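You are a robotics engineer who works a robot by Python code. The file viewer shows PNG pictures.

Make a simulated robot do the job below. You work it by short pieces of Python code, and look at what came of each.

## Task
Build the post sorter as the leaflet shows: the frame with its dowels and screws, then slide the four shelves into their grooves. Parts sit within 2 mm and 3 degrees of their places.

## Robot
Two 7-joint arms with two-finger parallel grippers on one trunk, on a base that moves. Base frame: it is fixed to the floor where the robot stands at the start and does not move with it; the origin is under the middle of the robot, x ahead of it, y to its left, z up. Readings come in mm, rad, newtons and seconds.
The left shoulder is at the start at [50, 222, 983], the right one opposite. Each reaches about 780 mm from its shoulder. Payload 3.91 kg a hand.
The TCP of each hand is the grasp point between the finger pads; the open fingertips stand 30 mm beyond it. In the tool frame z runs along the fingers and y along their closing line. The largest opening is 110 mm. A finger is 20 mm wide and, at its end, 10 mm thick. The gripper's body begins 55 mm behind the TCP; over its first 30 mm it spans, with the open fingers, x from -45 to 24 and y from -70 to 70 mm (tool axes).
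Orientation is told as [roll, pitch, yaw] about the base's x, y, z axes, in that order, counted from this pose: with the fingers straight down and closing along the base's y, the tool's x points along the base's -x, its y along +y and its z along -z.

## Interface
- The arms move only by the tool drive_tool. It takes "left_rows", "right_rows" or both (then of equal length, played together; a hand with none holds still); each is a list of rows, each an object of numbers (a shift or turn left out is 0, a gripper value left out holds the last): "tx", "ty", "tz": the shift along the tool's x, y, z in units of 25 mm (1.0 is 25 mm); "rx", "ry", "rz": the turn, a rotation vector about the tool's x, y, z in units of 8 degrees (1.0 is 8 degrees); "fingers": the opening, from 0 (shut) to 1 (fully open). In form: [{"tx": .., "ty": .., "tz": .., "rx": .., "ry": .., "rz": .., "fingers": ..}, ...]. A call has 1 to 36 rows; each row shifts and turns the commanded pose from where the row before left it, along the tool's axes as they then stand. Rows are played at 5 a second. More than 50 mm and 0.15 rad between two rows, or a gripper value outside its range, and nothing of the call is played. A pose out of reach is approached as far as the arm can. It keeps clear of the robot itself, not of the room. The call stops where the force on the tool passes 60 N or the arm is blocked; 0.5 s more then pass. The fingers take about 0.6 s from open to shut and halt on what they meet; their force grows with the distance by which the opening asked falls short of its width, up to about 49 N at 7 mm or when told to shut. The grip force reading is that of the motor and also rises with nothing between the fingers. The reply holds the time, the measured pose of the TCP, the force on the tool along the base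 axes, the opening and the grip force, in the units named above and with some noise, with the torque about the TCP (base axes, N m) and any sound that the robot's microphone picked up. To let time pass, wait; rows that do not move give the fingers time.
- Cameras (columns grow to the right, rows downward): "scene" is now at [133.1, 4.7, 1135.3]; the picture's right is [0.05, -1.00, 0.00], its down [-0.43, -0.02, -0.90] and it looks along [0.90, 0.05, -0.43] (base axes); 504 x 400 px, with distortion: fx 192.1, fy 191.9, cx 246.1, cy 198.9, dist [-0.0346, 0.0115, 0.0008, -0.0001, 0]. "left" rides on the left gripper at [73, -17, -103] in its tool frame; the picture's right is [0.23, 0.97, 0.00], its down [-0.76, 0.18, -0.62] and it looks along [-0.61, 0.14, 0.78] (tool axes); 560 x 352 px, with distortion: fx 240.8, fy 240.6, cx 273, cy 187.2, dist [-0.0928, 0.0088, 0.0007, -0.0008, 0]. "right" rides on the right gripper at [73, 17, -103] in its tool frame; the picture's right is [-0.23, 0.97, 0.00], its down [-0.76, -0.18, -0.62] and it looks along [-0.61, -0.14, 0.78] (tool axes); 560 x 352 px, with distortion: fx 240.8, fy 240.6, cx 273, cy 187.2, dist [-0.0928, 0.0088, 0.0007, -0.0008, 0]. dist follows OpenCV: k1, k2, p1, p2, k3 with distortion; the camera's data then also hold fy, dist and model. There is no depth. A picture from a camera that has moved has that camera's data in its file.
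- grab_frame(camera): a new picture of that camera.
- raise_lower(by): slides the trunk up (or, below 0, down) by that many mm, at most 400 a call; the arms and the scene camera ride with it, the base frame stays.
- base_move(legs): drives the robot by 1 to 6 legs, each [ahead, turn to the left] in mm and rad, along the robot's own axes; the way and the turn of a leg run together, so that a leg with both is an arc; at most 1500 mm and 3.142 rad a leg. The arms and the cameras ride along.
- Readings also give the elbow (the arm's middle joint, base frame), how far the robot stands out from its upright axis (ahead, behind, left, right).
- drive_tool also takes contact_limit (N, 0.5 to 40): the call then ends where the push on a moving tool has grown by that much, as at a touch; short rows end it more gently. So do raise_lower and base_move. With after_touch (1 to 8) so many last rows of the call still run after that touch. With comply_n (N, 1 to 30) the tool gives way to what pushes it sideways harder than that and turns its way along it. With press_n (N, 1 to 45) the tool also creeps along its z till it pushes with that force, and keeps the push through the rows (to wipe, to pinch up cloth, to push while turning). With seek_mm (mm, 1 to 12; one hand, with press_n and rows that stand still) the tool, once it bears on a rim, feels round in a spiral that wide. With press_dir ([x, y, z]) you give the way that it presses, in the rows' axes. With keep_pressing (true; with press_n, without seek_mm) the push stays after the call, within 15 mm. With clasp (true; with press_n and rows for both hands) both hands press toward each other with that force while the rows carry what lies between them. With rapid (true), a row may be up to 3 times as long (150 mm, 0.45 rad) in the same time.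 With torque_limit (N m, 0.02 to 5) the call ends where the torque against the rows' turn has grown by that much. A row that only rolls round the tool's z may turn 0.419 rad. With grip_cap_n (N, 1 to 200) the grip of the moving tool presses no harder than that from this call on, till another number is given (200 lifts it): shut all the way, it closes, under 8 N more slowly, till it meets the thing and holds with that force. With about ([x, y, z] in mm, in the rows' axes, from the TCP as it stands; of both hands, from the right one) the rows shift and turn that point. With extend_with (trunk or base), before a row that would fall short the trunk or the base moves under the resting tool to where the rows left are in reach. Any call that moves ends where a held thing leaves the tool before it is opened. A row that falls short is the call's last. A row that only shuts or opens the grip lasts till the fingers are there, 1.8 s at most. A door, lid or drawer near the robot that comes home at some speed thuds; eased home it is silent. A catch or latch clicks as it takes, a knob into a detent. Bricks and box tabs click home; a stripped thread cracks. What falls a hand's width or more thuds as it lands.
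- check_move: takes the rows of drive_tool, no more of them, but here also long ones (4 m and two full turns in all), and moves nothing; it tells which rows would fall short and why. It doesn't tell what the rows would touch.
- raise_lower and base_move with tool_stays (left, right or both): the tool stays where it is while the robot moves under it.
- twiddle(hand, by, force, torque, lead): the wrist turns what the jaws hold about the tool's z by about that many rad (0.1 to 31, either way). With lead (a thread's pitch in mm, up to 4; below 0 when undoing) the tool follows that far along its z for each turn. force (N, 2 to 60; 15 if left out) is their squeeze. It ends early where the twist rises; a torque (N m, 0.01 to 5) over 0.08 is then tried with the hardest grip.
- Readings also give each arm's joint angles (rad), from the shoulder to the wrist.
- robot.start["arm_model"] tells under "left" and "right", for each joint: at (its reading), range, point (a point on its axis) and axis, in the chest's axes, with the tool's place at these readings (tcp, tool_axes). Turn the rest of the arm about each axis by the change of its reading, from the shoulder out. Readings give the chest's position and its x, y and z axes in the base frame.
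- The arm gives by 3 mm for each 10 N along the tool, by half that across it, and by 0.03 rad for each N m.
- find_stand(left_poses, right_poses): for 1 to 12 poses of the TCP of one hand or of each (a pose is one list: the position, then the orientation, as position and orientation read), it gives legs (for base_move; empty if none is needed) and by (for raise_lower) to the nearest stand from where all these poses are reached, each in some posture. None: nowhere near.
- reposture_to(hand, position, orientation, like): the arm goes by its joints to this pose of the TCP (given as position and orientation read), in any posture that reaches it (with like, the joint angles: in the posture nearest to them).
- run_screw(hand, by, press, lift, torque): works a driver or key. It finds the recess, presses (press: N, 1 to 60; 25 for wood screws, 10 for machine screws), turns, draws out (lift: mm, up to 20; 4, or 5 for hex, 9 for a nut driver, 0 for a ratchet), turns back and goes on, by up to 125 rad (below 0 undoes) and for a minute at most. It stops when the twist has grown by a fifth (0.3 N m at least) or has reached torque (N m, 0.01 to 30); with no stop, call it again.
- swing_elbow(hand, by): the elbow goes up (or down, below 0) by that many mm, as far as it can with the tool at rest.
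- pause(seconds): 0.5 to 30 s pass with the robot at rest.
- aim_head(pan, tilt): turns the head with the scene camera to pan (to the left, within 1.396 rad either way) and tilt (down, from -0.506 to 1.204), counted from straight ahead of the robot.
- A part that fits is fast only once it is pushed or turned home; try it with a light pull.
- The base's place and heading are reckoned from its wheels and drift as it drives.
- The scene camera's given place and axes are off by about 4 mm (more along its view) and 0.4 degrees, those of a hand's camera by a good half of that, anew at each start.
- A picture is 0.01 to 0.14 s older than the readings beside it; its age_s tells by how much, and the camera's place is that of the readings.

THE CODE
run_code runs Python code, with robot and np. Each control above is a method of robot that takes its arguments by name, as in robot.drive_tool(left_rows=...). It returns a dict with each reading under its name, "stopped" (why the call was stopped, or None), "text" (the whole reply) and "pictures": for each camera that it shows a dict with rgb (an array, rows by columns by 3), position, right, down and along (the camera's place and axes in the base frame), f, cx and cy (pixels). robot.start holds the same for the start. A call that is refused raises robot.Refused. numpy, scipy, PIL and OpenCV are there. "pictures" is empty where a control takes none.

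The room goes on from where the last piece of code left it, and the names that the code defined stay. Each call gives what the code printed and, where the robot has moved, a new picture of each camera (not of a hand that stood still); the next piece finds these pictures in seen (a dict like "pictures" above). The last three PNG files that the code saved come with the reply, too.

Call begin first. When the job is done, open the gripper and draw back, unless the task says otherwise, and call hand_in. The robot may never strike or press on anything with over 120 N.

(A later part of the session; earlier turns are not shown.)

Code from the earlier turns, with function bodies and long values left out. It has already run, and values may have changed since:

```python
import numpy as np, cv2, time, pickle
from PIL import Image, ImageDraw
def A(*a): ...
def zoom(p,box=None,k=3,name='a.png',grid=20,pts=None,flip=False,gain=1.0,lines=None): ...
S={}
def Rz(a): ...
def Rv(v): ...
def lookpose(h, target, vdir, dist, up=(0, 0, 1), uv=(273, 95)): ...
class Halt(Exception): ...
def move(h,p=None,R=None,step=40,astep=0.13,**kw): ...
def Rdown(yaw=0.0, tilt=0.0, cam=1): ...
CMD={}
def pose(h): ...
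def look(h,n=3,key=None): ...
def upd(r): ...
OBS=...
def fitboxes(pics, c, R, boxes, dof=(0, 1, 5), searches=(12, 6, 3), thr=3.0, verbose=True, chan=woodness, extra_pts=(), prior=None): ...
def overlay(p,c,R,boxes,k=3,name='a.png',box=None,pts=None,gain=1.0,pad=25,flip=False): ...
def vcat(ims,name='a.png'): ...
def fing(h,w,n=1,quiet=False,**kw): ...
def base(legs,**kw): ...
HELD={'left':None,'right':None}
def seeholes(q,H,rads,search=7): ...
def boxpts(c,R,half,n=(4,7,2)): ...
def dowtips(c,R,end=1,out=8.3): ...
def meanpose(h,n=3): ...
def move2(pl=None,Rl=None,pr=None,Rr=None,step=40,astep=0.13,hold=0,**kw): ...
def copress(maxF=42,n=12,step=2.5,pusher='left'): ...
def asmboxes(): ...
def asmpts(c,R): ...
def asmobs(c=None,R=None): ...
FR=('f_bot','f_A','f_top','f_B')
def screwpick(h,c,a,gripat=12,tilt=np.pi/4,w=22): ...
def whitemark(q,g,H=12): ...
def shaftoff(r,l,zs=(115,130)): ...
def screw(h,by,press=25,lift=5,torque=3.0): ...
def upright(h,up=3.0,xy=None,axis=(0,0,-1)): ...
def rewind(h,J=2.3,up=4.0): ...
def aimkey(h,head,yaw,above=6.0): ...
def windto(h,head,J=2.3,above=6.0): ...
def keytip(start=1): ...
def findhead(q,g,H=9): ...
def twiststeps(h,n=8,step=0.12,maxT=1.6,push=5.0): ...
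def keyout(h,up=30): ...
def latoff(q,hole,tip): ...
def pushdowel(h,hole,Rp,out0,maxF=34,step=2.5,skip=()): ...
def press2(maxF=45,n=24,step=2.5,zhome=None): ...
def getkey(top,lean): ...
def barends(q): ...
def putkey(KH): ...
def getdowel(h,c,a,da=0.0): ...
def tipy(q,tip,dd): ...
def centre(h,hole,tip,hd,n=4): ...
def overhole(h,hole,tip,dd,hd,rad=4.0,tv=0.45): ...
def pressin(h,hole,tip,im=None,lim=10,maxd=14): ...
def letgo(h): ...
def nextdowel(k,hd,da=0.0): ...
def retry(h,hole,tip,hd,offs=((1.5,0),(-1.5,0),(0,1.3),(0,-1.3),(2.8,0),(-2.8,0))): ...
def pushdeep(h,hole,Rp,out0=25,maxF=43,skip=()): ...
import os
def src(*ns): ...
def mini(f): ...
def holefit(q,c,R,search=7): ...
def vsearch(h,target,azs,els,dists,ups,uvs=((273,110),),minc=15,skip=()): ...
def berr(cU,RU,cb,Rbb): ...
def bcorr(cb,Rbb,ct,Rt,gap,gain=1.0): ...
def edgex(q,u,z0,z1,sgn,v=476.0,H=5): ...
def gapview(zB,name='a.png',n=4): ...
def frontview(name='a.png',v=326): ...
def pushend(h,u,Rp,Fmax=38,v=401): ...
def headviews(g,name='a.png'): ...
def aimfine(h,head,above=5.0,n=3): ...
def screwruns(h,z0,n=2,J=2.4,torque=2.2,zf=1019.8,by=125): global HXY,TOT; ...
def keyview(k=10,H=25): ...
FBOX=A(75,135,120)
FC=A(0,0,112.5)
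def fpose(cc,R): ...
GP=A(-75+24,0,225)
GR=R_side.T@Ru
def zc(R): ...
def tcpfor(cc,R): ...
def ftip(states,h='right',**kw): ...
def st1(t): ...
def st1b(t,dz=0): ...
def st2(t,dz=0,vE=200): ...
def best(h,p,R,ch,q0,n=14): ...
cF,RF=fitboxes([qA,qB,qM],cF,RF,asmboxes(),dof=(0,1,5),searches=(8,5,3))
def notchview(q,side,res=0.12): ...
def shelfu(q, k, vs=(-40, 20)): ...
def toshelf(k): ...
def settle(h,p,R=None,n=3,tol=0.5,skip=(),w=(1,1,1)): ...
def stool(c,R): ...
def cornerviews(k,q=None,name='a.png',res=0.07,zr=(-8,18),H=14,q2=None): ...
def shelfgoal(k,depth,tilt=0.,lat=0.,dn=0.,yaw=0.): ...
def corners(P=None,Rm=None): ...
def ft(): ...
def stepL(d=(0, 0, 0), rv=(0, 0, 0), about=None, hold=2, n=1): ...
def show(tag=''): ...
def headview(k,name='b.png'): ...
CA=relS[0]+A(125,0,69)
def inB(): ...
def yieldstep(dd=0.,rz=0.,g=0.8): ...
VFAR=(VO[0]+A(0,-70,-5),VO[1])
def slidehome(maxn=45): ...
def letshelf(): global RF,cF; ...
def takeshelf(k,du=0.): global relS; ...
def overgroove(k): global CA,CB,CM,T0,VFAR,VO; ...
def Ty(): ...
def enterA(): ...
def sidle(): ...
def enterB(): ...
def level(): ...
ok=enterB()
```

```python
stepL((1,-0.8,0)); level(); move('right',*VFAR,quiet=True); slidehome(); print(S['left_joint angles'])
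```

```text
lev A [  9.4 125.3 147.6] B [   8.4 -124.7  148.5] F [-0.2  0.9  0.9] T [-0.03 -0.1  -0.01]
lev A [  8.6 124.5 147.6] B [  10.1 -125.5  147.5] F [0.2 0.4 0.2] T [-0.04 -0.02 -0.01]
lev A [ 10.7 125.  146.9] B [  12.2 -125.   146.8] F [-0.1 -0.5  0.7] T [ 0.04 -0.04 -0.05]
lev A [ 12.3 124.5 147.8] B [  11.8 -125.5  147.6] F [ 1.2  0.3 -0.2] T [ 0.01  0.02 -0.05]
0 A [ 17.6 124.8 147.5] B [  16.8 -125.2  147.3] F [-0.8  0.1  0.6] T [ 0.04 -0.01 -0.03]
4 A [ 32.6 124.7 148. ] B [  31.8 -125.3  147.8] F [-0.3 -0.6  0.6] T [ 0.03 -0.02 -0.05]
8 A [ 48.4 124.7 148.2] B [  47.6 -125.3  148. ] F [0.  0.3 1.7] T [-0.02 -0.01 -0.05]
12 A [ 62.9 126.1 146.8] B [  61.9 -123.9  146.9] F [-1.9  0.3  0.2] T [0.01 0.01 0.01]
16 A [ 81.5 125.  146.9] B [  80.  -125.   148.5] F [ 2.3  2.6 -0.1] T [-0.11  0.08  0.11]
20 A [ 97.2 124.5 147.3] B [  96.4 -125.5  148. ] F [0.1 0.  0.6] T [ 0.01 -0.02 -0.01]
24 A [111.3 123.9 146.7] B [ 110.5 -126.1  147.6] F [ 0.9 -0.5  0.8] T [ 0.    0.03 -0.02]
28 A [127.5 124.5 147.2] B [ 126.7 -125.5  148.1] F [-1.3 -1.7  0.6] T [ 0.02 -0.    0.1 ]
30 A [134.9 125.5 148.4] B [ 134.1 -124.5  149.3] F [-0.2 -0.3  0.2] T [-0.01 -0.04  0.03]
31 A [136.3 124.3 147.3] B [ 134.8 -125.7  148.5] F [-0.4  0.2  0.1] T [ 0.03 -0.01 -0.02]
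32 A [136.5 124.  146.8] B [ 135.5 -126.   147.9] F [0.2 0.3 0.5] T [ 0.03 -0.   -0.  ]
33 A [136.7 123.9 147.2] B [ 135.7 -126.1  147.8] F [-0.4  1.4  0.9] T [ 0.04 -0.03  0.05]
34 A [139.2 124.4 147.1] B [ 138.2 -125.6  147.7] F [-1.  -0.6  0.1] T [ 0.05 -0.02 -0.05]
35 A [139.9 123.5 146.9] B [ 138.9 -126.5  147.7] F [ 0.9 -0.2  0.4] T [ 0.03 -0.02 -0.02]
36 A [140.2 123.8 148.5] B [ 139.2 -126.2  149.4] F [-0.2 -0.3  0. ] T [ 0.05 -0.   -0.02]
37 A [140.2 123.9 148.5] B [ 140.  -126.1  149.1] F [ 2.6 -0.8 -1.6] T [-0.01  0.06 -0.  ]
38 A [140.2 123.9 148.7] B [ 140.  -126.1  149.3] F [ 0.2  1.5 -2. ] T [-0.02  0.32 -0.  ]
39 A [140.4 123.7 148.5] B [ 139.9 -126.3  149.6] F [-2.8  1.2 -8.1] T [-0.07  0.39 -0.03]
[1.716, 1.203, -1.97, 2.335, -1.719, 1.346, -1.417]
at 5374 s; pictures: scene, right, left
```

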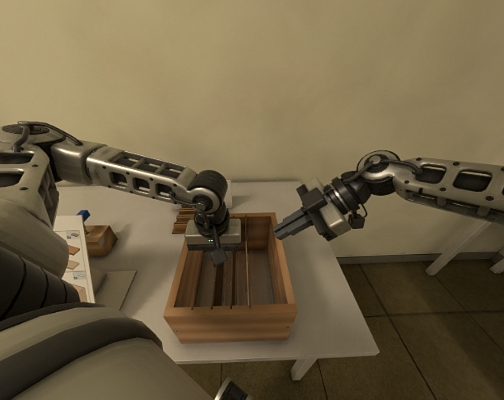

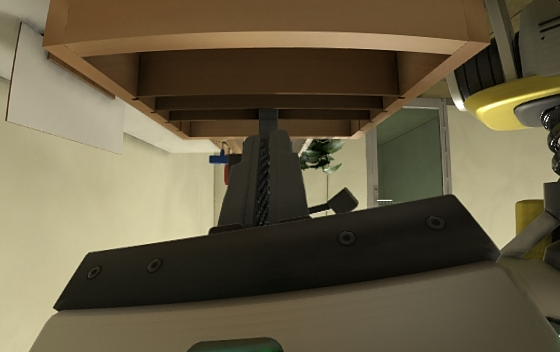

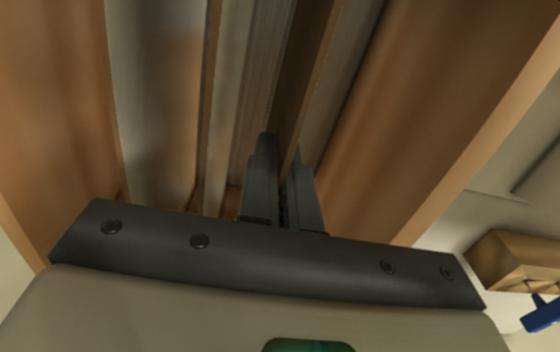

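```python
letshelf(); os.replace('a.png','c.png')
move('left',A(250,400,1010),quiet=True); q=toshelf(3)
```

```text
firm A [140.4 123.7 148.3] B [ 139.9 -126.3  149.4] F [ -3.4   1.3 -13.8] T [-0.15  0.43  0.  ]
eased A [140.7 123.8 148.3] B [ 140.2 -126.2  149. ] F [-2.1  1.  -4.6] T [-0.04  0.4   0.05]
fit [164.2 210.6 825. ] rot [-1.576  1.571  0.   ] n 115 med 0.44 sd [0.1  0.07 0.06]
moved [-0.5  0.1  0. ] yaw 0.0052
  tight: hand ('shelves', 11.8, 3) arm ('leaf', 83.1, 3)
[1.655, 0.92, -1.798, 0.763, -1.421, 1.491, -1.155] [-2.1 -0.2 40.8]
at 5392 s; pictures: scene, left, c.png, b.png, a.png
```

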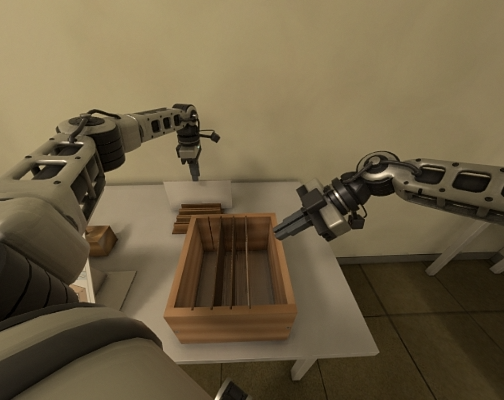

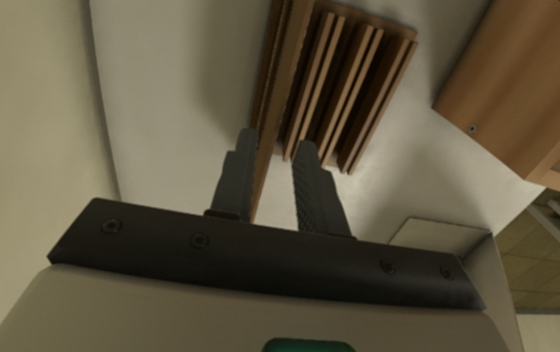

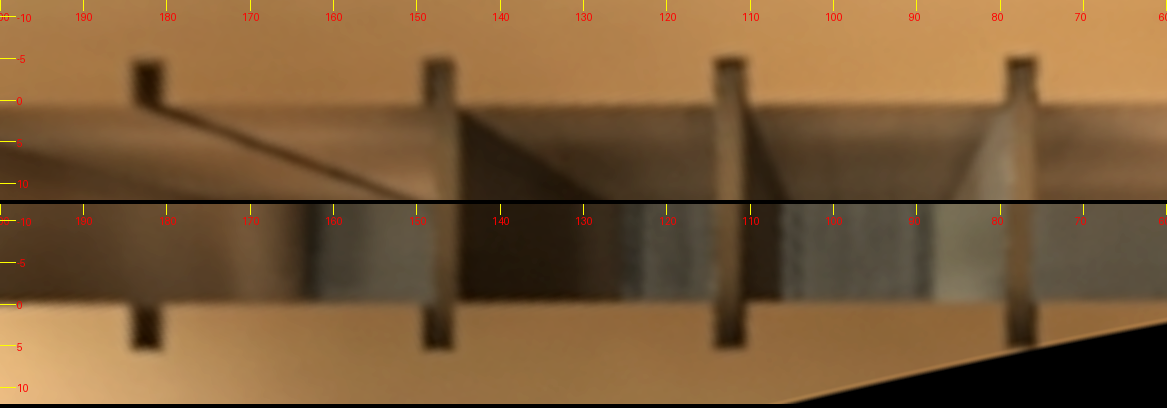

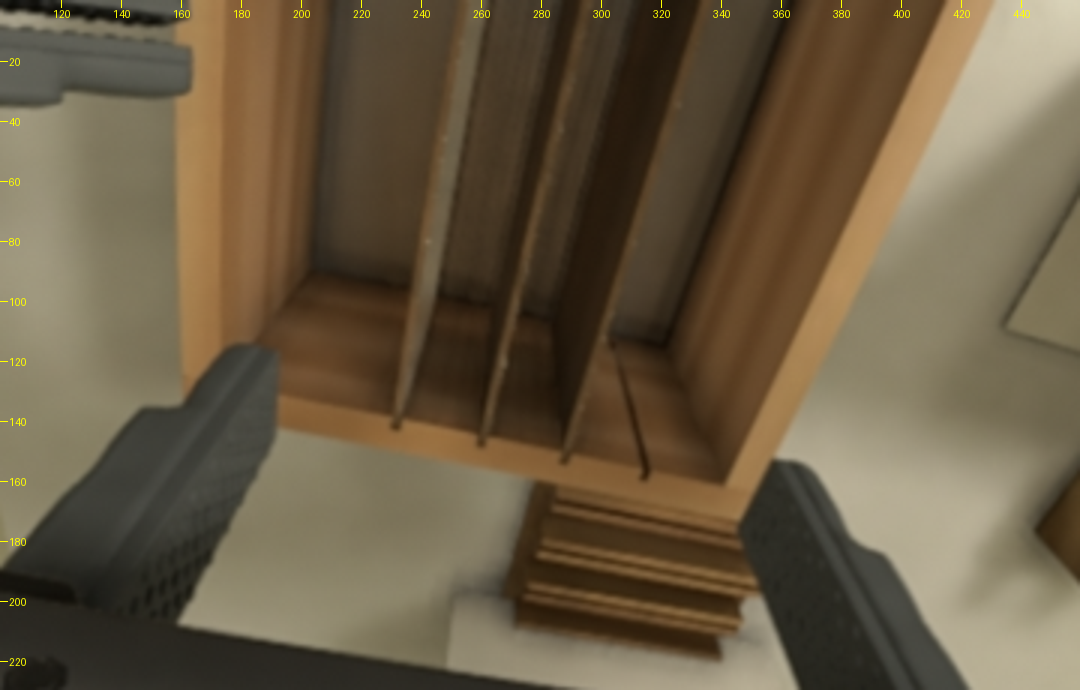

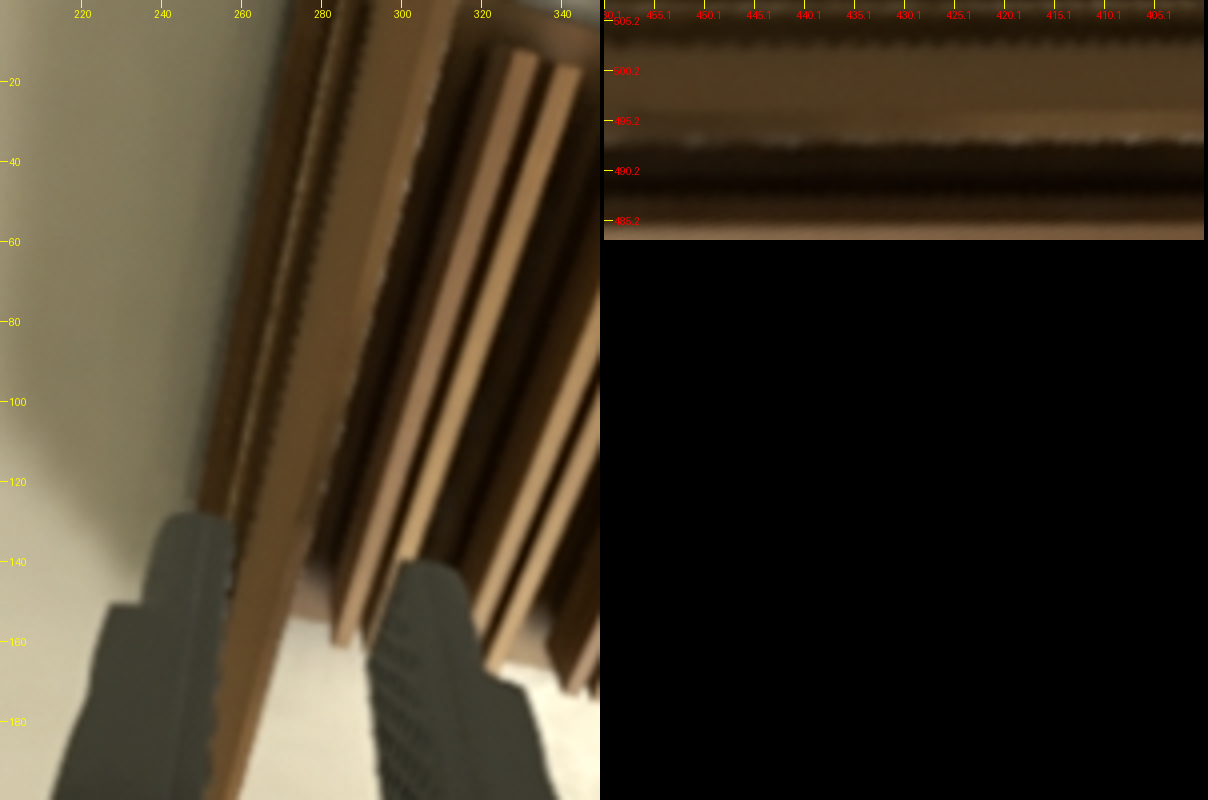

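```python
def sidle():
    for i in range(9):
        F,T=stepL((0,0.7,0),hold=3)
        if Ty()<-0.17 and F[0]<-0.8: break
    show('sidled')
takeshelf(3,-0.4); overgroove(3)
```

```text
at [-0.7 -1.7 -0.3] [-0.     0.002 -0.   ]
L p [496.6 464.4 879.8] o [0.006 0.    1.579] F [-1.  -0.2 -0.3] T [-0.028  0.078 -0.03 ] w 2.5 g 49.0 
shelf in tool [-0.7  0.  55.8] [0. 0. 1.]
L p [495.5 464.6 924.1] o [ 0.005 -0.001  1.577] F [ 0.1 -0.9 -0.7] T [ 0.001 -0.01  -0.03 ] w 2.5 g 48.8 
L p [ 494.7  465.7 1050.1] o [ 0.003 -0.001  1.577] F [ 0.5 -0.1 -1.1] T [-0.011  0.009 -0.03 ] w 2.5 g 49.1 
start A [ -4.7 124.2 182.2] B [  -8.9 -125.7  180.3] F [0.8 0.4 0.9] T [0. 0. 0.]
[2.023, 1.354, -1.656, 2.374, -1.262, 1.742, -1.525]
at 5421 s; pictures: scene, right, left, a.png, b.png
```

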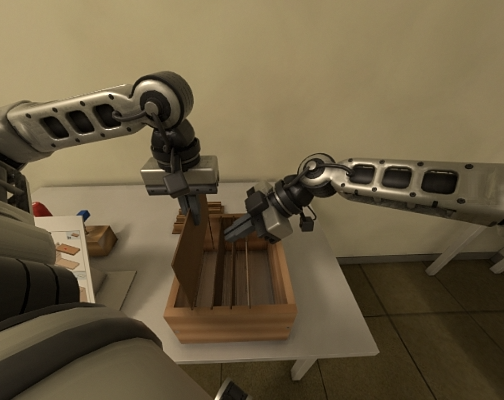

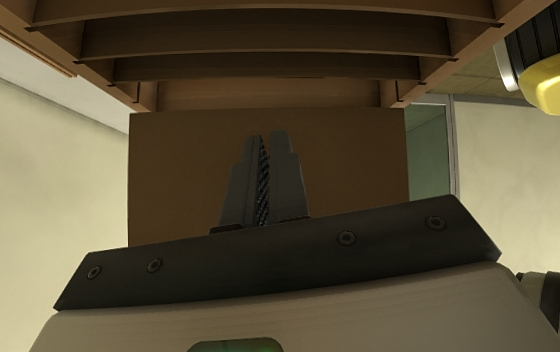

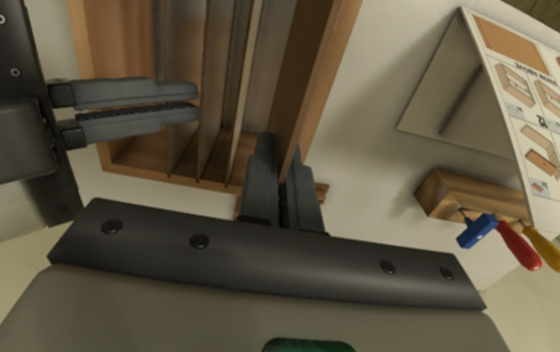

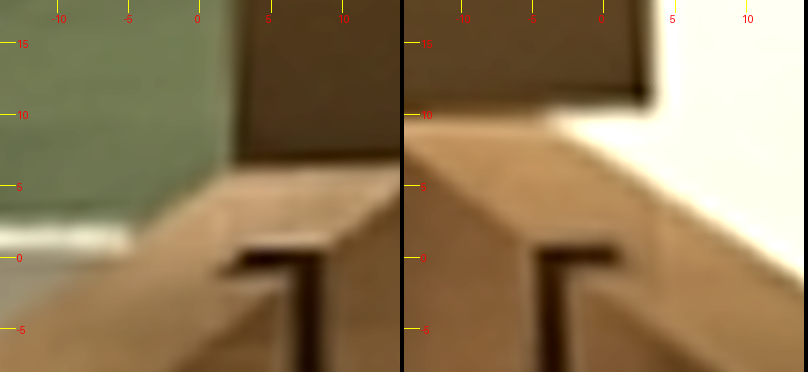

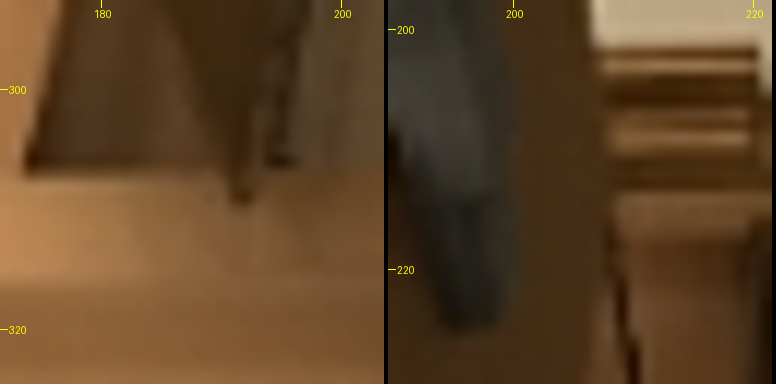

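```python
stepL((0,-1.0,0),(-0.006,0,-0.008),about=CA); show('trim')
ok=enterA(); print(ok)
if ok: sidle(); cornerviews(3,name='b.png'); ok=enterB(); print(ok)
q=cornerviews(3)
```

```text
trim A [ -5.9 123.6 183.6] B [ -12.6 -126.3  183.7] F [0.4 0.8 0.5] T [-0.02  0.01  0.  ]
A down A [  5.9 123.4 183.5] B [  -0.1 -126.5  184.5] F [-0.7 -1.   0.7] T [ 0.05  0.01 -0.03]
True
sidled A [  6.1 124.3 182.3] B [  -1.2 -125.6  183.1] F [-2.1 -1.1  0.6] T [ 0.02 -0.17 -0.05]
B down A [ 11.8 122.9 183.2] B [   3.3 -126.9  184. ] F [-1.4  0.5 -4.6] T [-0.02 -0.6   0.03]
yaw1 A [ 11.9 123.  183.5] B [   3.4 -126.8  183.6] F [ 1.2  0.7 -5.2] T [-0.01 -0.54 -0.17]
yaw1 A [ 11.  124.4 183.8] B [   2.5 -125.4  183.9] F [ 1.1  1.5 -5. ] T [-0.14 -0.58 -0.12]
yaw1 A [ 10.7 124.4 183.4] B [   2.4 -125.5  183.5] F [-0.1  1.4 -3.5] T [-0.15 -0.5  -0.15]
yaw1 A [ 10.4 124.2 182.9] B [   2.4 -125.7  183.1] F [-0.7  1.9 -4.9] T [-0.25 -0.7  -0.17]
yaw-1 A [ 10.3 124.3 183.3] B [   2.6 -125.6  183.1] F [ 0.7  1.6 -6.6] T [-0.14 -0.65 -0.27]
yaw-1 A [ 10.3 124.3 183.3] B [   2.6 -125.6  183.1] F [ 0.2  2.1 -5. ] T [-0.11 -0.63 -0.22]
yaw-1 A [  8.1 124.4 183.3] B [   1.4 -125.5  183.3] F [ 2.5  0.4 -6.2] T [-0.08 -0.52 -0.12]
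yaw-1 A [  9.1 123.  183.7] B [   4.6 -127.   183.5] F [-1.9 -0.6  1.4] T [-0.   -0.21 -0.02]
True
at 5445 s; pictures: scene, left, b.png, a.png
```

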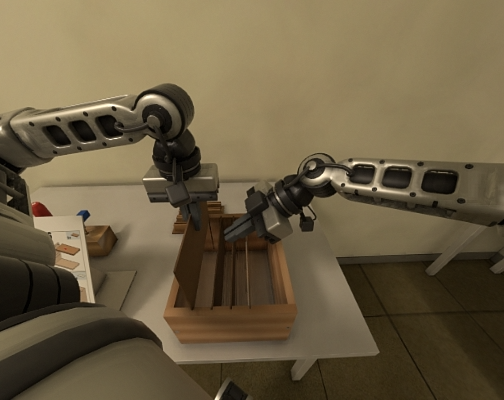

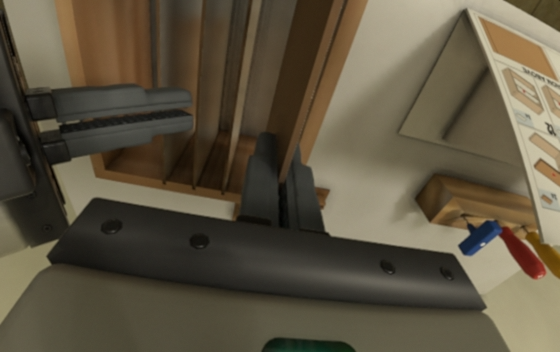

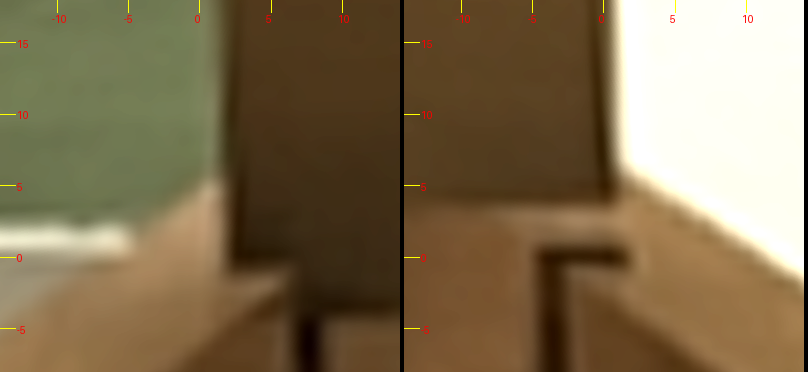

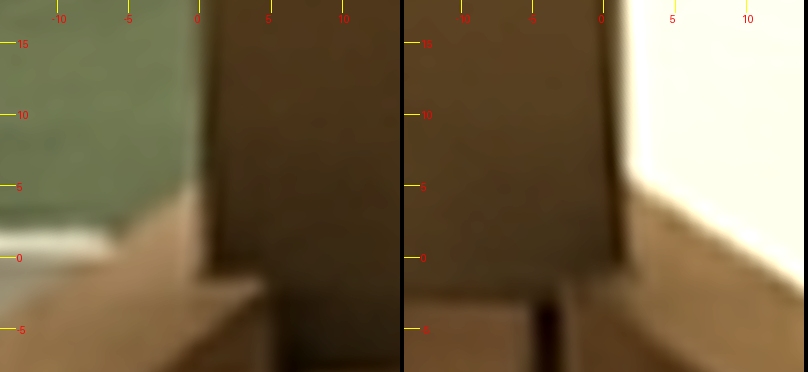

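```python
for i in range(3): stepL((1.0,0,0),(0,0,0.003),about=CA); show(i)
if ft()[0][2]>-3:
    stepL((0.5,-0.5,0)); level(); move('right',*VFAR,quiet=True); slidehome(); print(S['left_joint angles'])
```

```text
0 A [  8.6 125.2 182.7] B [   5.4 -124.8  182. ] F [-1.2 -0.6 -0.2] T [-0.03 -0.12 -0.01]
1 A [ 11.5 123.7 184.6] B [   8.5 -126.3  184.4] F [-2.7 -0.5 -0.5] T [-0.01 -0.2  -0.01]
2 A [ 13.2 125.1 182.5] B [  10.7 -124.9  182.3] F [-1.1 -0.7  0.2] T [ 0.02 -0.09  0.01]
lev A [ 13.5 124.9 182.4] B [  13.7 -125.1  181.7] F [-0.5  0.6  0.9] T [ 0.01 -0.07 -0.01]
0 A [ 16.5 123.9 182.4] B [  17.  -126.1  181.7] F [-0.7 -0.8  1.5] T [-0.02 -0.09  0.  ]
4 A [ 33.2 123.2 182. ] B [  32.4 -126.8  181.7] F [ 0.  -0.6  1.7] T [ 0.04 -0.01 -0.08]
8 A [ 50.3 123.8 182.1] B [  49.5 -126.2  182.9] F [-0.2 -0.3 -0.2] T [-0.01  0.    0.02]
12 A [ 67.3 124.7 183. ] B [  66.5 -125.3  182.5] F [0.7 0.2 0.7] T [-0.03 -0.05 -0.04]
16 A [ 82.2 125.7 182.2] B [  82.  -124.3  181.5] F [1.6 1.8 0.5] T [-0.02  0.09 -0.06]
20 A [ 97.2 124.1 181.8] B [  96.7 -125.9  182.3] F [-1.8 -0.  -0.3] T [-0.01  0.02  0.03]
24 A [114.5 123.5 182.4] B [ 115.  -126.5  183.7] F [ 2.  -0.1  0.7] T [-0.    0.1  -0.03]
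28 A [129.  124.9 181.6] B [ 129.2 -125.1  182.4] F [-0.2 -0.   0.5] T [-0.   -0.   -0.05]
29 A [132.9 123.9 181.1] B [ 133.1 -126.1  181.6] F [-0.5  0.1  1.2] T [-0.   -0.03  0.01]
30 A [135.5 125.  182.4] B [ 135.5 -125.   183. ] F [ 0.1  0.1 -0.2] T [-0.03 -0.02  0.01]
31 A [136.3 125.2 182.2] B [ 136.3 -124.8  182.7] F [-0.8  0.2  0.9] T [-0.01 -0.04  0.01]
32 A [136.6 125.2 182.2] B [ 136.6 -124.8  182.7] F [0.1 0.3 0.2] T [-0.06  0.01  0.01]
33 A [138.7 125.1 181.6] B [ 138.7 -124.9  182.1] F [ 0.5 -1.   0.7] T [-0.   -0.04  0.02]
34 A [139.3 124.2 182.8] B [ 139.8 -125.8  183.3] F [-0.3 -0.4 -0.3] T [ 0.01 -0.    0.  ]
35 A [141.2 125.3 182.2] B [ 141.7 -124.7  182.7] F [0.2 0.3 1.6] T [ 0.02 -0.02 -0.01]
36 A [141.2 125.4 182.2] B [ 141.7 -124.6  182.7] F [-2.9  1.  -0.1] T [-0.02  0.02  0.05]
37 A [141.1 125.6 181.9] B [ 142.1 -124.4  182.5] F [-2.7 -1.3 -4.4] T [-0.04  0.17 -0.01]
38 A [141.1 125.6 181.9] B [ 142.1 -124.4  182.5] F [-0.6  0.6 -5.9] T [-0.02  0.1  -0.01]
39 A [141.2 125.5 182. ] B [ 142.  -124.5  182.8] F [ 1.1  1.2 -7.4] T [-0.09  0.06 -0.02]
[1.653, 1.363, -1.92, 2.388, -1.754, 1.375, -1.518]
at 5482 s; pictures: scene, right, left
```

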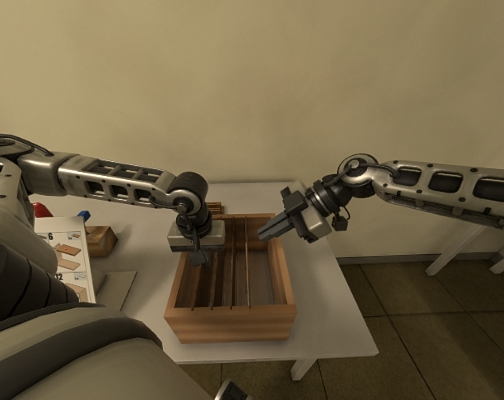

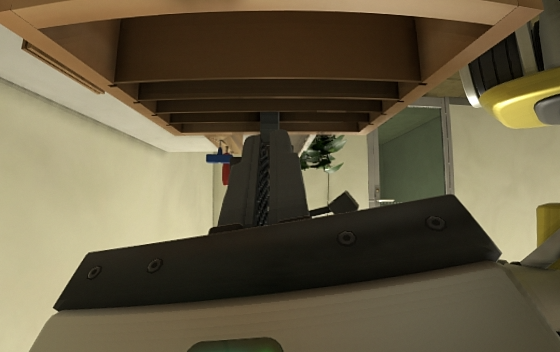

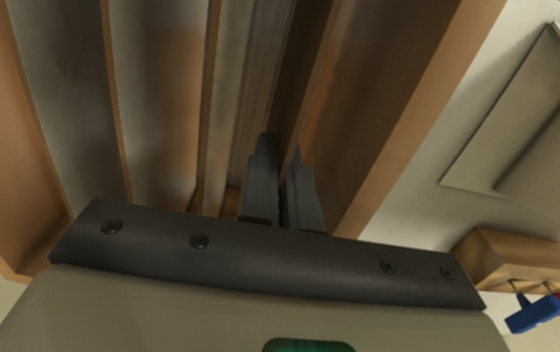

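```python
move('right',VFAR[0]+A(0,-60,0),quiet=True); letshelf(); OBS.pop('shelves')
move('left',A(200,480,1080),quiet=True)
V=lookpose('right',A(164,340,900),(0,np.cos(0.6),-np.sin(0.6)),260,up=(0,0,1),uv=(273,90)); move('right',*V,quiet=True); q=look('right',5); zoom(q,(60,0,500,170),k=3,flip=True,gain=1.4,name='c.png',grid=0)
```

```text
firm A [141.2 125.5 182. ] B [ 142.  -124.5  182.8] F [  1.4   1.7 -12.9] T [-0.16  0.19 -0.02]
eased A [141.2 125.5 182. ] B [ 142.  -124.5  182.8] F [ 1.9  0.5 -4.5] T [-0.08  0.07 -0.02]
fit [163.8 210.  825. ] rot [-1.578  1.571  0.   ] n 87 med 0.15 sd [0.08 0.06 0.07]
moved [-0.4 -0.6  0. ] yaw 0.0074
at 5499 s; pictures: scene, right, left, a.png, b.png, c.png
```

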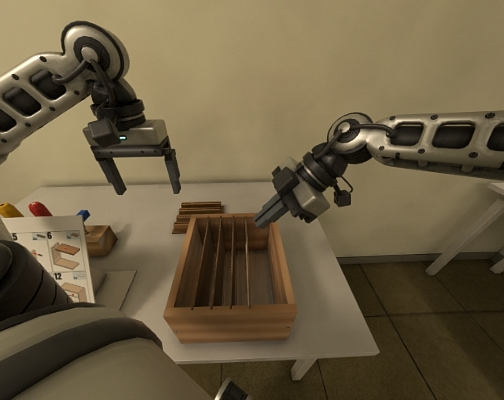

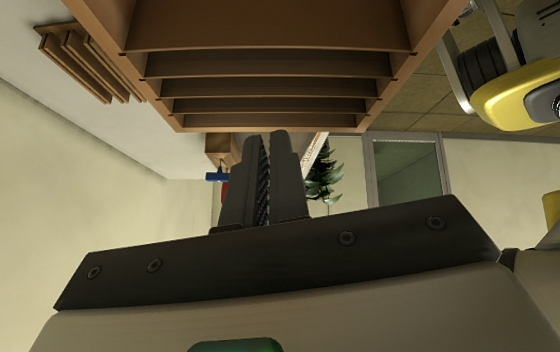

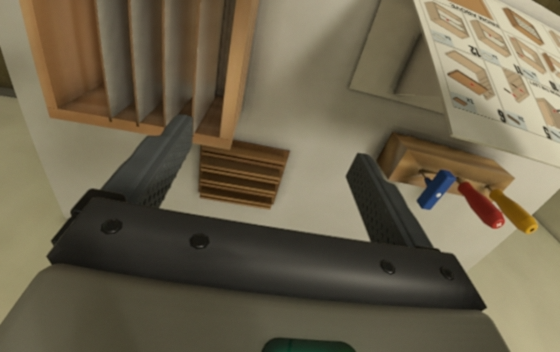

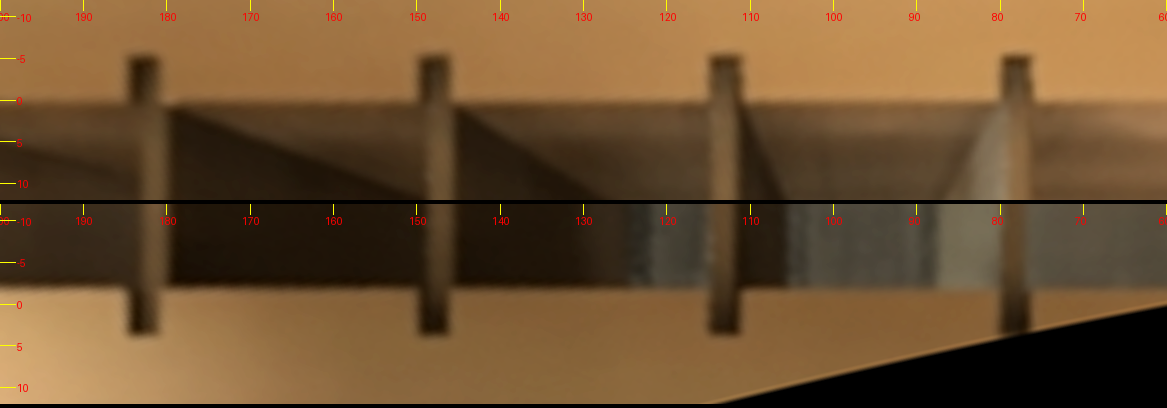

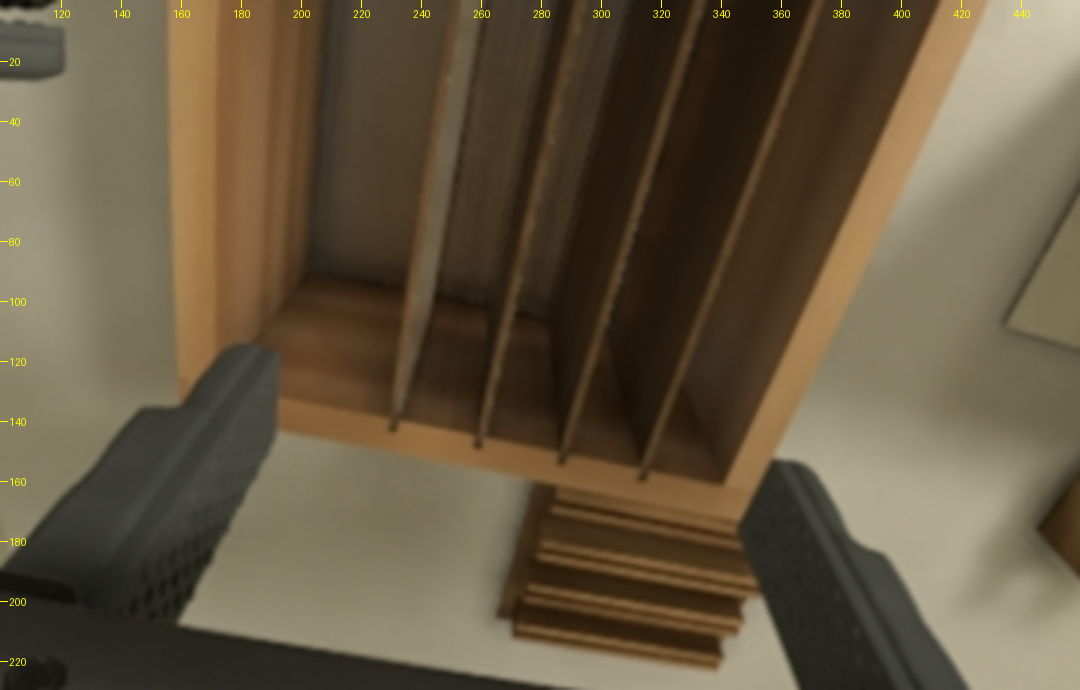

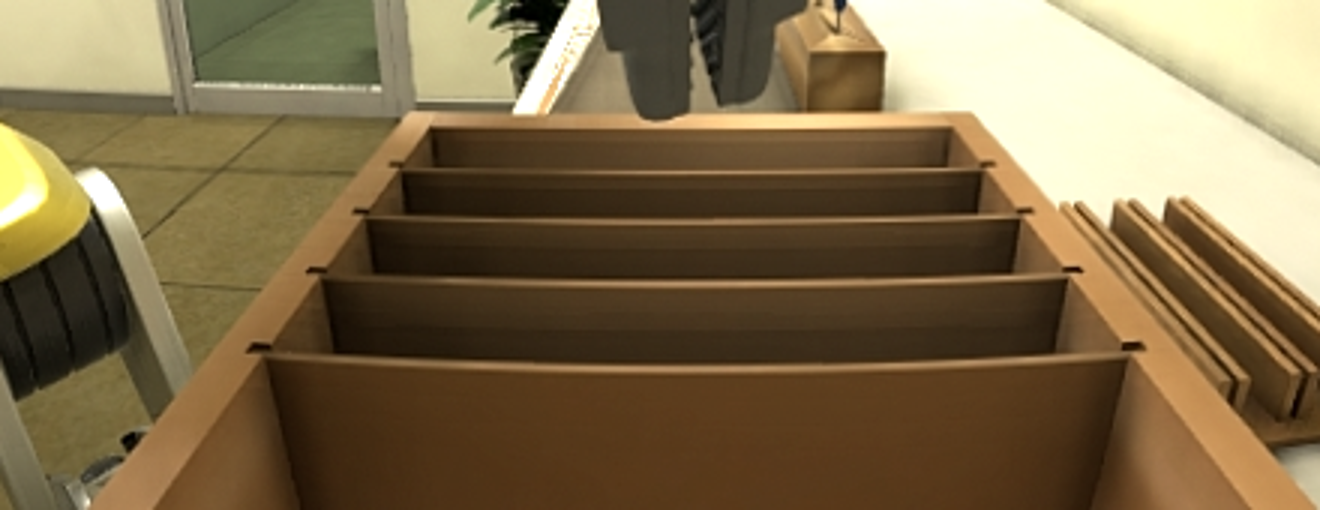

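```python
V=lookpose('right',A(164,320,900),(0,np.cos(0.4),-np.sin(0.4)),230,up=(0,0,1),uv=(273,90)); move('right',*V,quiet=True); q=look('right',6)
rows=[]
for k in range(4):
    cornerviews(k,q,name='t.png',zr=(-9,5),H=14,res=0.06); rows.append(Image.open('t.png').copy())
os.remove('t.png'); vcat(rows)
```

```text
at 5500 s; pictures: scene, right, a.png
```

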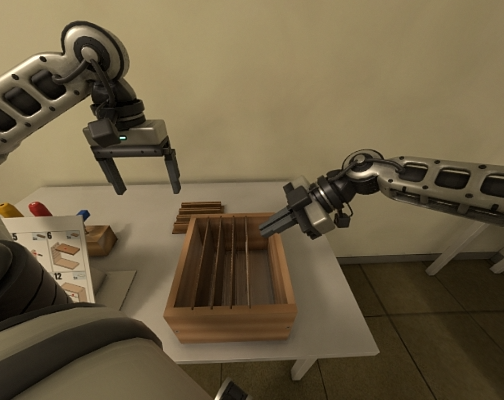

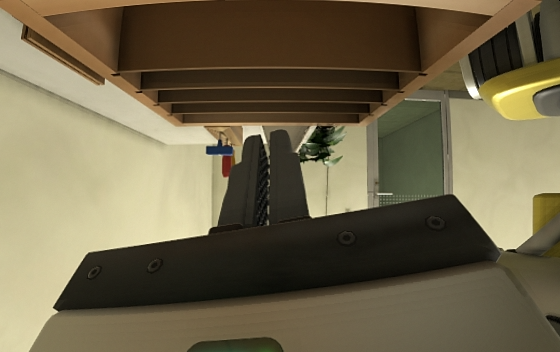

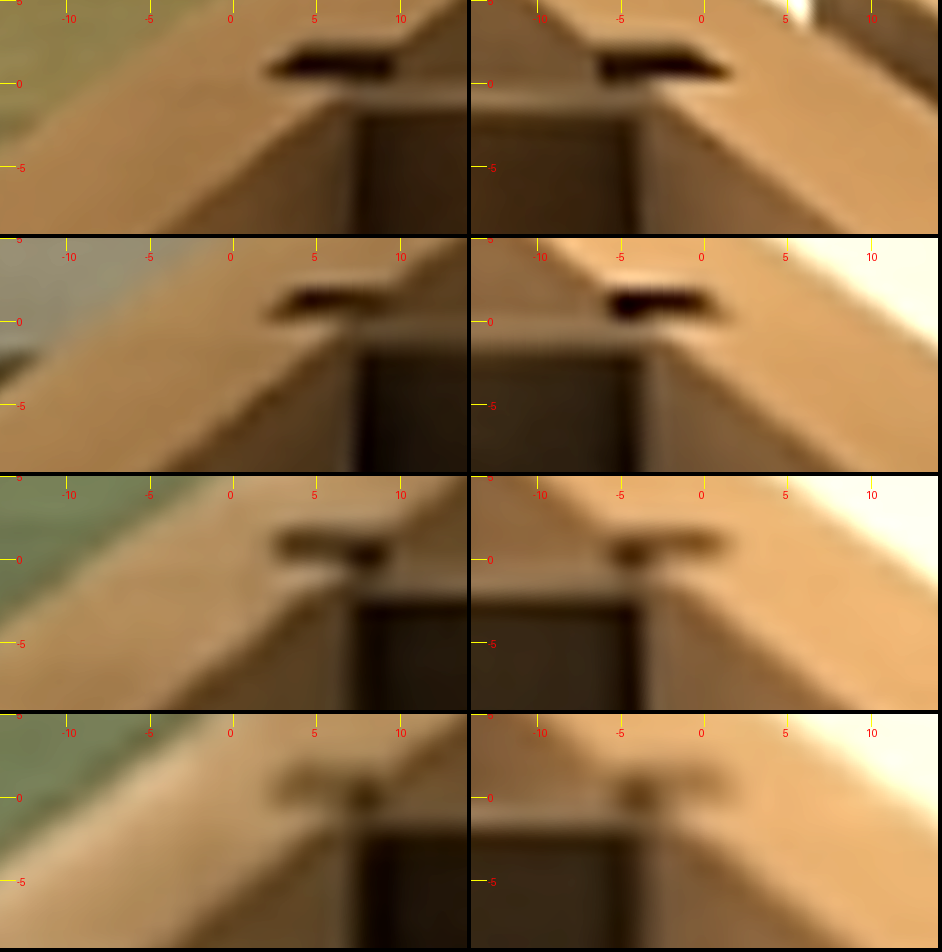

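```python
move('right',A(120,60,1040),Rz(0.2)@pose('right')[1],quiet=True); move('left',A(230,520,1150),quiet=True)
base([[0,0.579]]); r=upd(robot.aim_head(pan=-0.15,tilt=0.65)); print(S['left_position'],S['right_position'],S['right_joint angles'])
move('left',A(200,720,1150),quiet=True)
move('right',A(220,290,1060),Rdown(0,0,1),quiet=True,fingers=100); print(S['right_joint angles']); q1=look('right',3)
move('right',A(245,400,1010),Rdown(0,0,1),quiet=True); print(S['right_joint angles']); q2=look('right',3)
cF,RF=fitboxes([q1,q2],cF,RF,asmboxes(),dof=(0,1,5),searches=(10,5,3)); asmobs(cF,RF); fitboxes([q2],cF,RF,asmboxes(),dof=(0,1,5),searches=(3,)); overlay(q2,cF,RF,asmboxes(),k=2,box=(0,0,560,352)); print('yaw',np.arctan2(RF[1,2],RF[0,2])-np.pi/2)
```

```text
base [-228.201  321.782   -0.018] chest [-229.   319.7 1129.4]
[  57.   734.  1147.8] [ 206.3  285.5 1042.7] [1.758, 0.417, -1.77, 1.253, -0.485, 1.503, 1.318]
[2.077, 0.236, -1.862, 1.464, -1.063, 1.475, 1.112]
[1.92, -0.152, -1.869, 1.035, -1.089, 1.463, 1.089]
fit [164.4 207.9 825. ] rot [-1.572  1.571  0.   ] n 101 med 0.23 sd [0.13 0.07 0.07]
fit [164.5 208.2 825. ] rot [-1.572  1.571  0.   ] n 46 med 0.1 sd [0.15 0.09 0.09]
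yaw 0.001293117682072742
at 5515 s; pictures: scene, right, left, a.png
```

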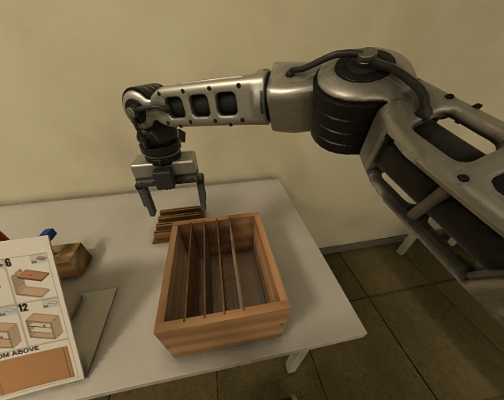

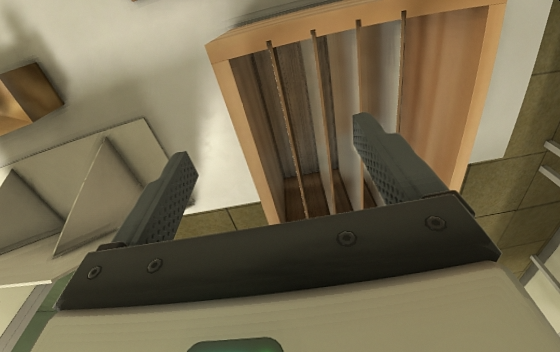

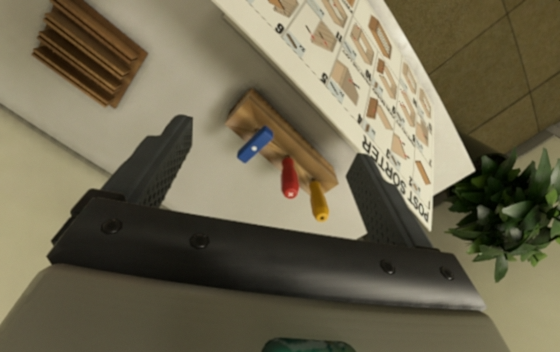

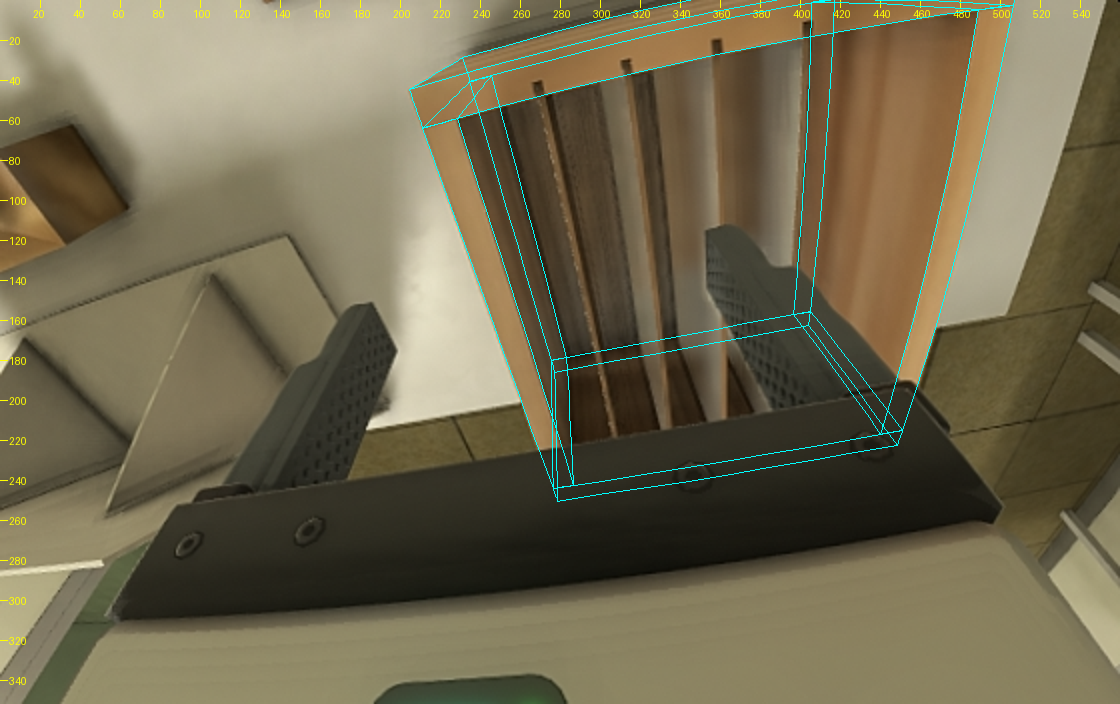

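```python
gp=cF+RF@GP; Rg=RF@GR; move('right',gp+A(0,0,68),Rg,quiet=True,fingers=30); settle('right',gp+A(0,0,68),Rg,tol=1.0)
move('right',gp,Rg,step=8,skip=FR,quiet=True,contact_limit=6)
if S['stopped']: raise Halt('touch')
fing('right',22,2,quiet=True); fing('right',0,3,grip_cap_n=12,quiet=True); fing('right',0,3,grip_cap_n=200)
P,Rm=meanpose('right',2); CMD['right']=[P,Rm,2]; cc0=cF+RF@FC; relF=(Rm.T@(cc0-P),Rm.T@RF); print(relF[0].round(1))
asmobs(); HELD['right']=boxpts(relF[0],relF[1],FBOX,n=(3,5,5))
E3=cF+RF@A(75,0,-7.5); RF3=RF.copy(); print(E3)
def st3(t,dz=0):
    R=Rv(-RF3[:,1]*t*np.pi/2)@RF3; return E3+A(0,0,dz)+R@A(-75,0,120),R
print(st3(1)[1].round(2),st3(1)[0])
ftip([st3(t) for t in np.linspace(0,0.15,4)[1:]]); ftip([st3(t) for t in np.linspace(0.15,0.4,5)[1:]])
```

```text
R p [165.  433.1 875.4] o [ 0.001 -0.001 -3.14 ] F [ 0.1  0.2 -0.4] T [ 0.011 -0.009  0.04 ] w 15.3 g 43.6 
[ -0.9 112.6  50.5]
[164.399 200.415 750.   ]
[[-0. -1.  0.]
 [ 1. -0. -0.]
 [ 0.  0.  1.]] [164.496 125.415 870.   ]
cc [165. 298. 850.] low 748.8 F [ -0.6  -0.9 -11.5] T [-0.033  0.027 -0.03 ] w 15.3 [1.855, 0.073, -1.953, 1.621, -1.244, 0.979, 1.396]
cc [166. 253. 881.] low 749.5 F [-0.6  1.3 -8.2] T [ 0.286 -0.142  0.02 ] w 15.3 [1.829, 0.606, -1.831, 1.936, -1.159, 0.799, 1.143]
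at 5536 s; pictures: scene, right
```

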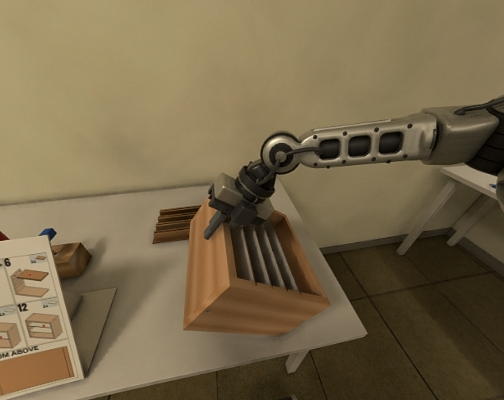

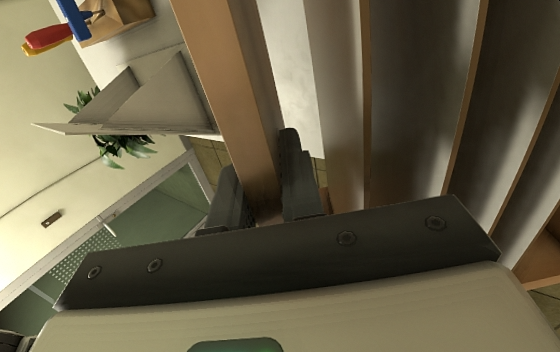

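```python
ftip([st3(t,-0.5) for t in np.linspace(0.4,0.65,5)[1:]]); ftip([st3(t,-0.5) for t in np.linspace(0.65,0.85,4)[1:]]); ftip([st3(t,0) for t in np.linspace(0.85,0.97,4)[1:]])
```

```text
cc [165. 199. 892.] low 750.3 F [ 2.   0.  -2.1] T [ 0.182 -0.012  0.04 ] w 15.3 [1.55, 1.073, -1.597, 1.993, -0.787, 0.815, 0.55]
cc [166. 156. 883.] low 749.3 F [-2.1  1.  -9.9] T [ 0.469 -0.063  0.29 ] w 15.3 [1.241, 1.267, -1.443, 1.831, -0.321, 1.007, -0.038]
cc [166. 127. 874.] low 749.6 F [  0.6   1.5 -14.3] T [-0.073 -0.168  0.   ] w 15.3 [1.1, 1.293, -1.417, 1.674, -0.115, 1.197, -0.281]
at 5545 s; pictures: scene, right
```

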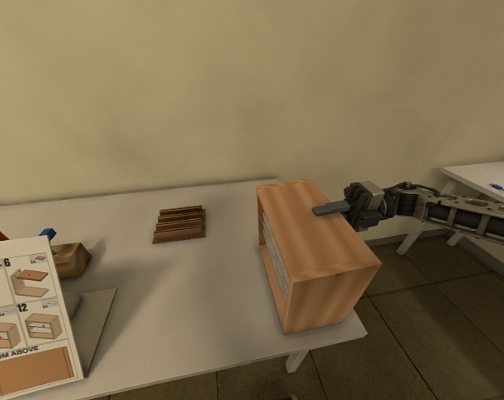

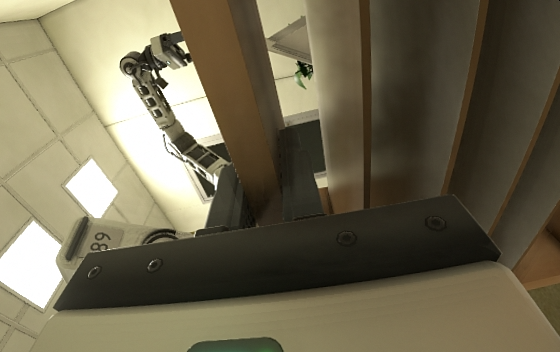

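```python
c97,R97=st3(0.97); ftip([(c97+A(0,0,10),R97),(c97+A(10,140,10),R97)])
E3=E3+A(10,140,0); ftip([st3(0.98,3)]); ftip([st3(1.0,1.5)])
for d in(0,-1.5,-3,-4.5,-6,-7.5,-9):
    ftip([st3(1.0,d)])
    if S['right_ft_force'][2]>-2.5: break
```

```text
cc [175. 269. 883.] low 759.8 F [ -0.3   0.4 -18.9] T [-0.832 -0.024  0.01 ] w 15.3 [1.175, 1.045, -1.484, 1.854, -0.145, 0.777, -0.215]
cc [175. 267. 873.] low 750.3 F [  0.7   0.8 -18.7] T [-0.854 -0.006  0.02 ] w 15.3 [1.136, 1.04, -1.473, 1.826, -0.127, 0.801, -0.257]
cc [175. 265. 871.] low 751.1 F [ -0.3   0.3 -18. ] T [-0.835  0.006  0.   ] w 15.3 [1.094, 1.047, -1.452, 1.81, -0.098, 0.827, -0.309]
cc [175. 264. 870.] low 749.8 F [  0.6   0.2 -17.7] T [-0.76  -0.037 -0.01 ] w 15.3 [1.089, 1.047, -1.45, 1.808, -0.094, 0.829, -0.312]
cc [177. 263. 871.] low 750.3 F [  0.7  -0.8 -16.4] T [-0.714  0.008  0.   ] w 15.3 [1.087, 1.047, -1.449, 1.808, -0.093, 0.831, -0.316]
cc [177. 263. 870.] low 749.9 F [  1.6   0.2 -11.5] T [-0.614  0.008  0.04 ] w 15.3 [1.084, 1.045, -1.447, 1.806, -0.089, 0.833, -0.319]
cc [177. 263. 870.] low 749.9 F [ 2.   0.9 -6.2] T [-0.624  0.007  0.02 ] w 15.3 [1.084, 1.045, -1.447, 1.806, -0.089, 0.833, -0.319]
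!! cmd off [ 1.937 -2.717  6.016]
cc [177. 263. 870.] low 749.9 F [ 3.8 -0.6  2. ] T [-0.762  0.083  0.03 ] w 15.3 [1.082, 1.044, -1.447, 1.803, -0.091, 0.833, -0.319]
at 5557 s; pictures: scene, right
```

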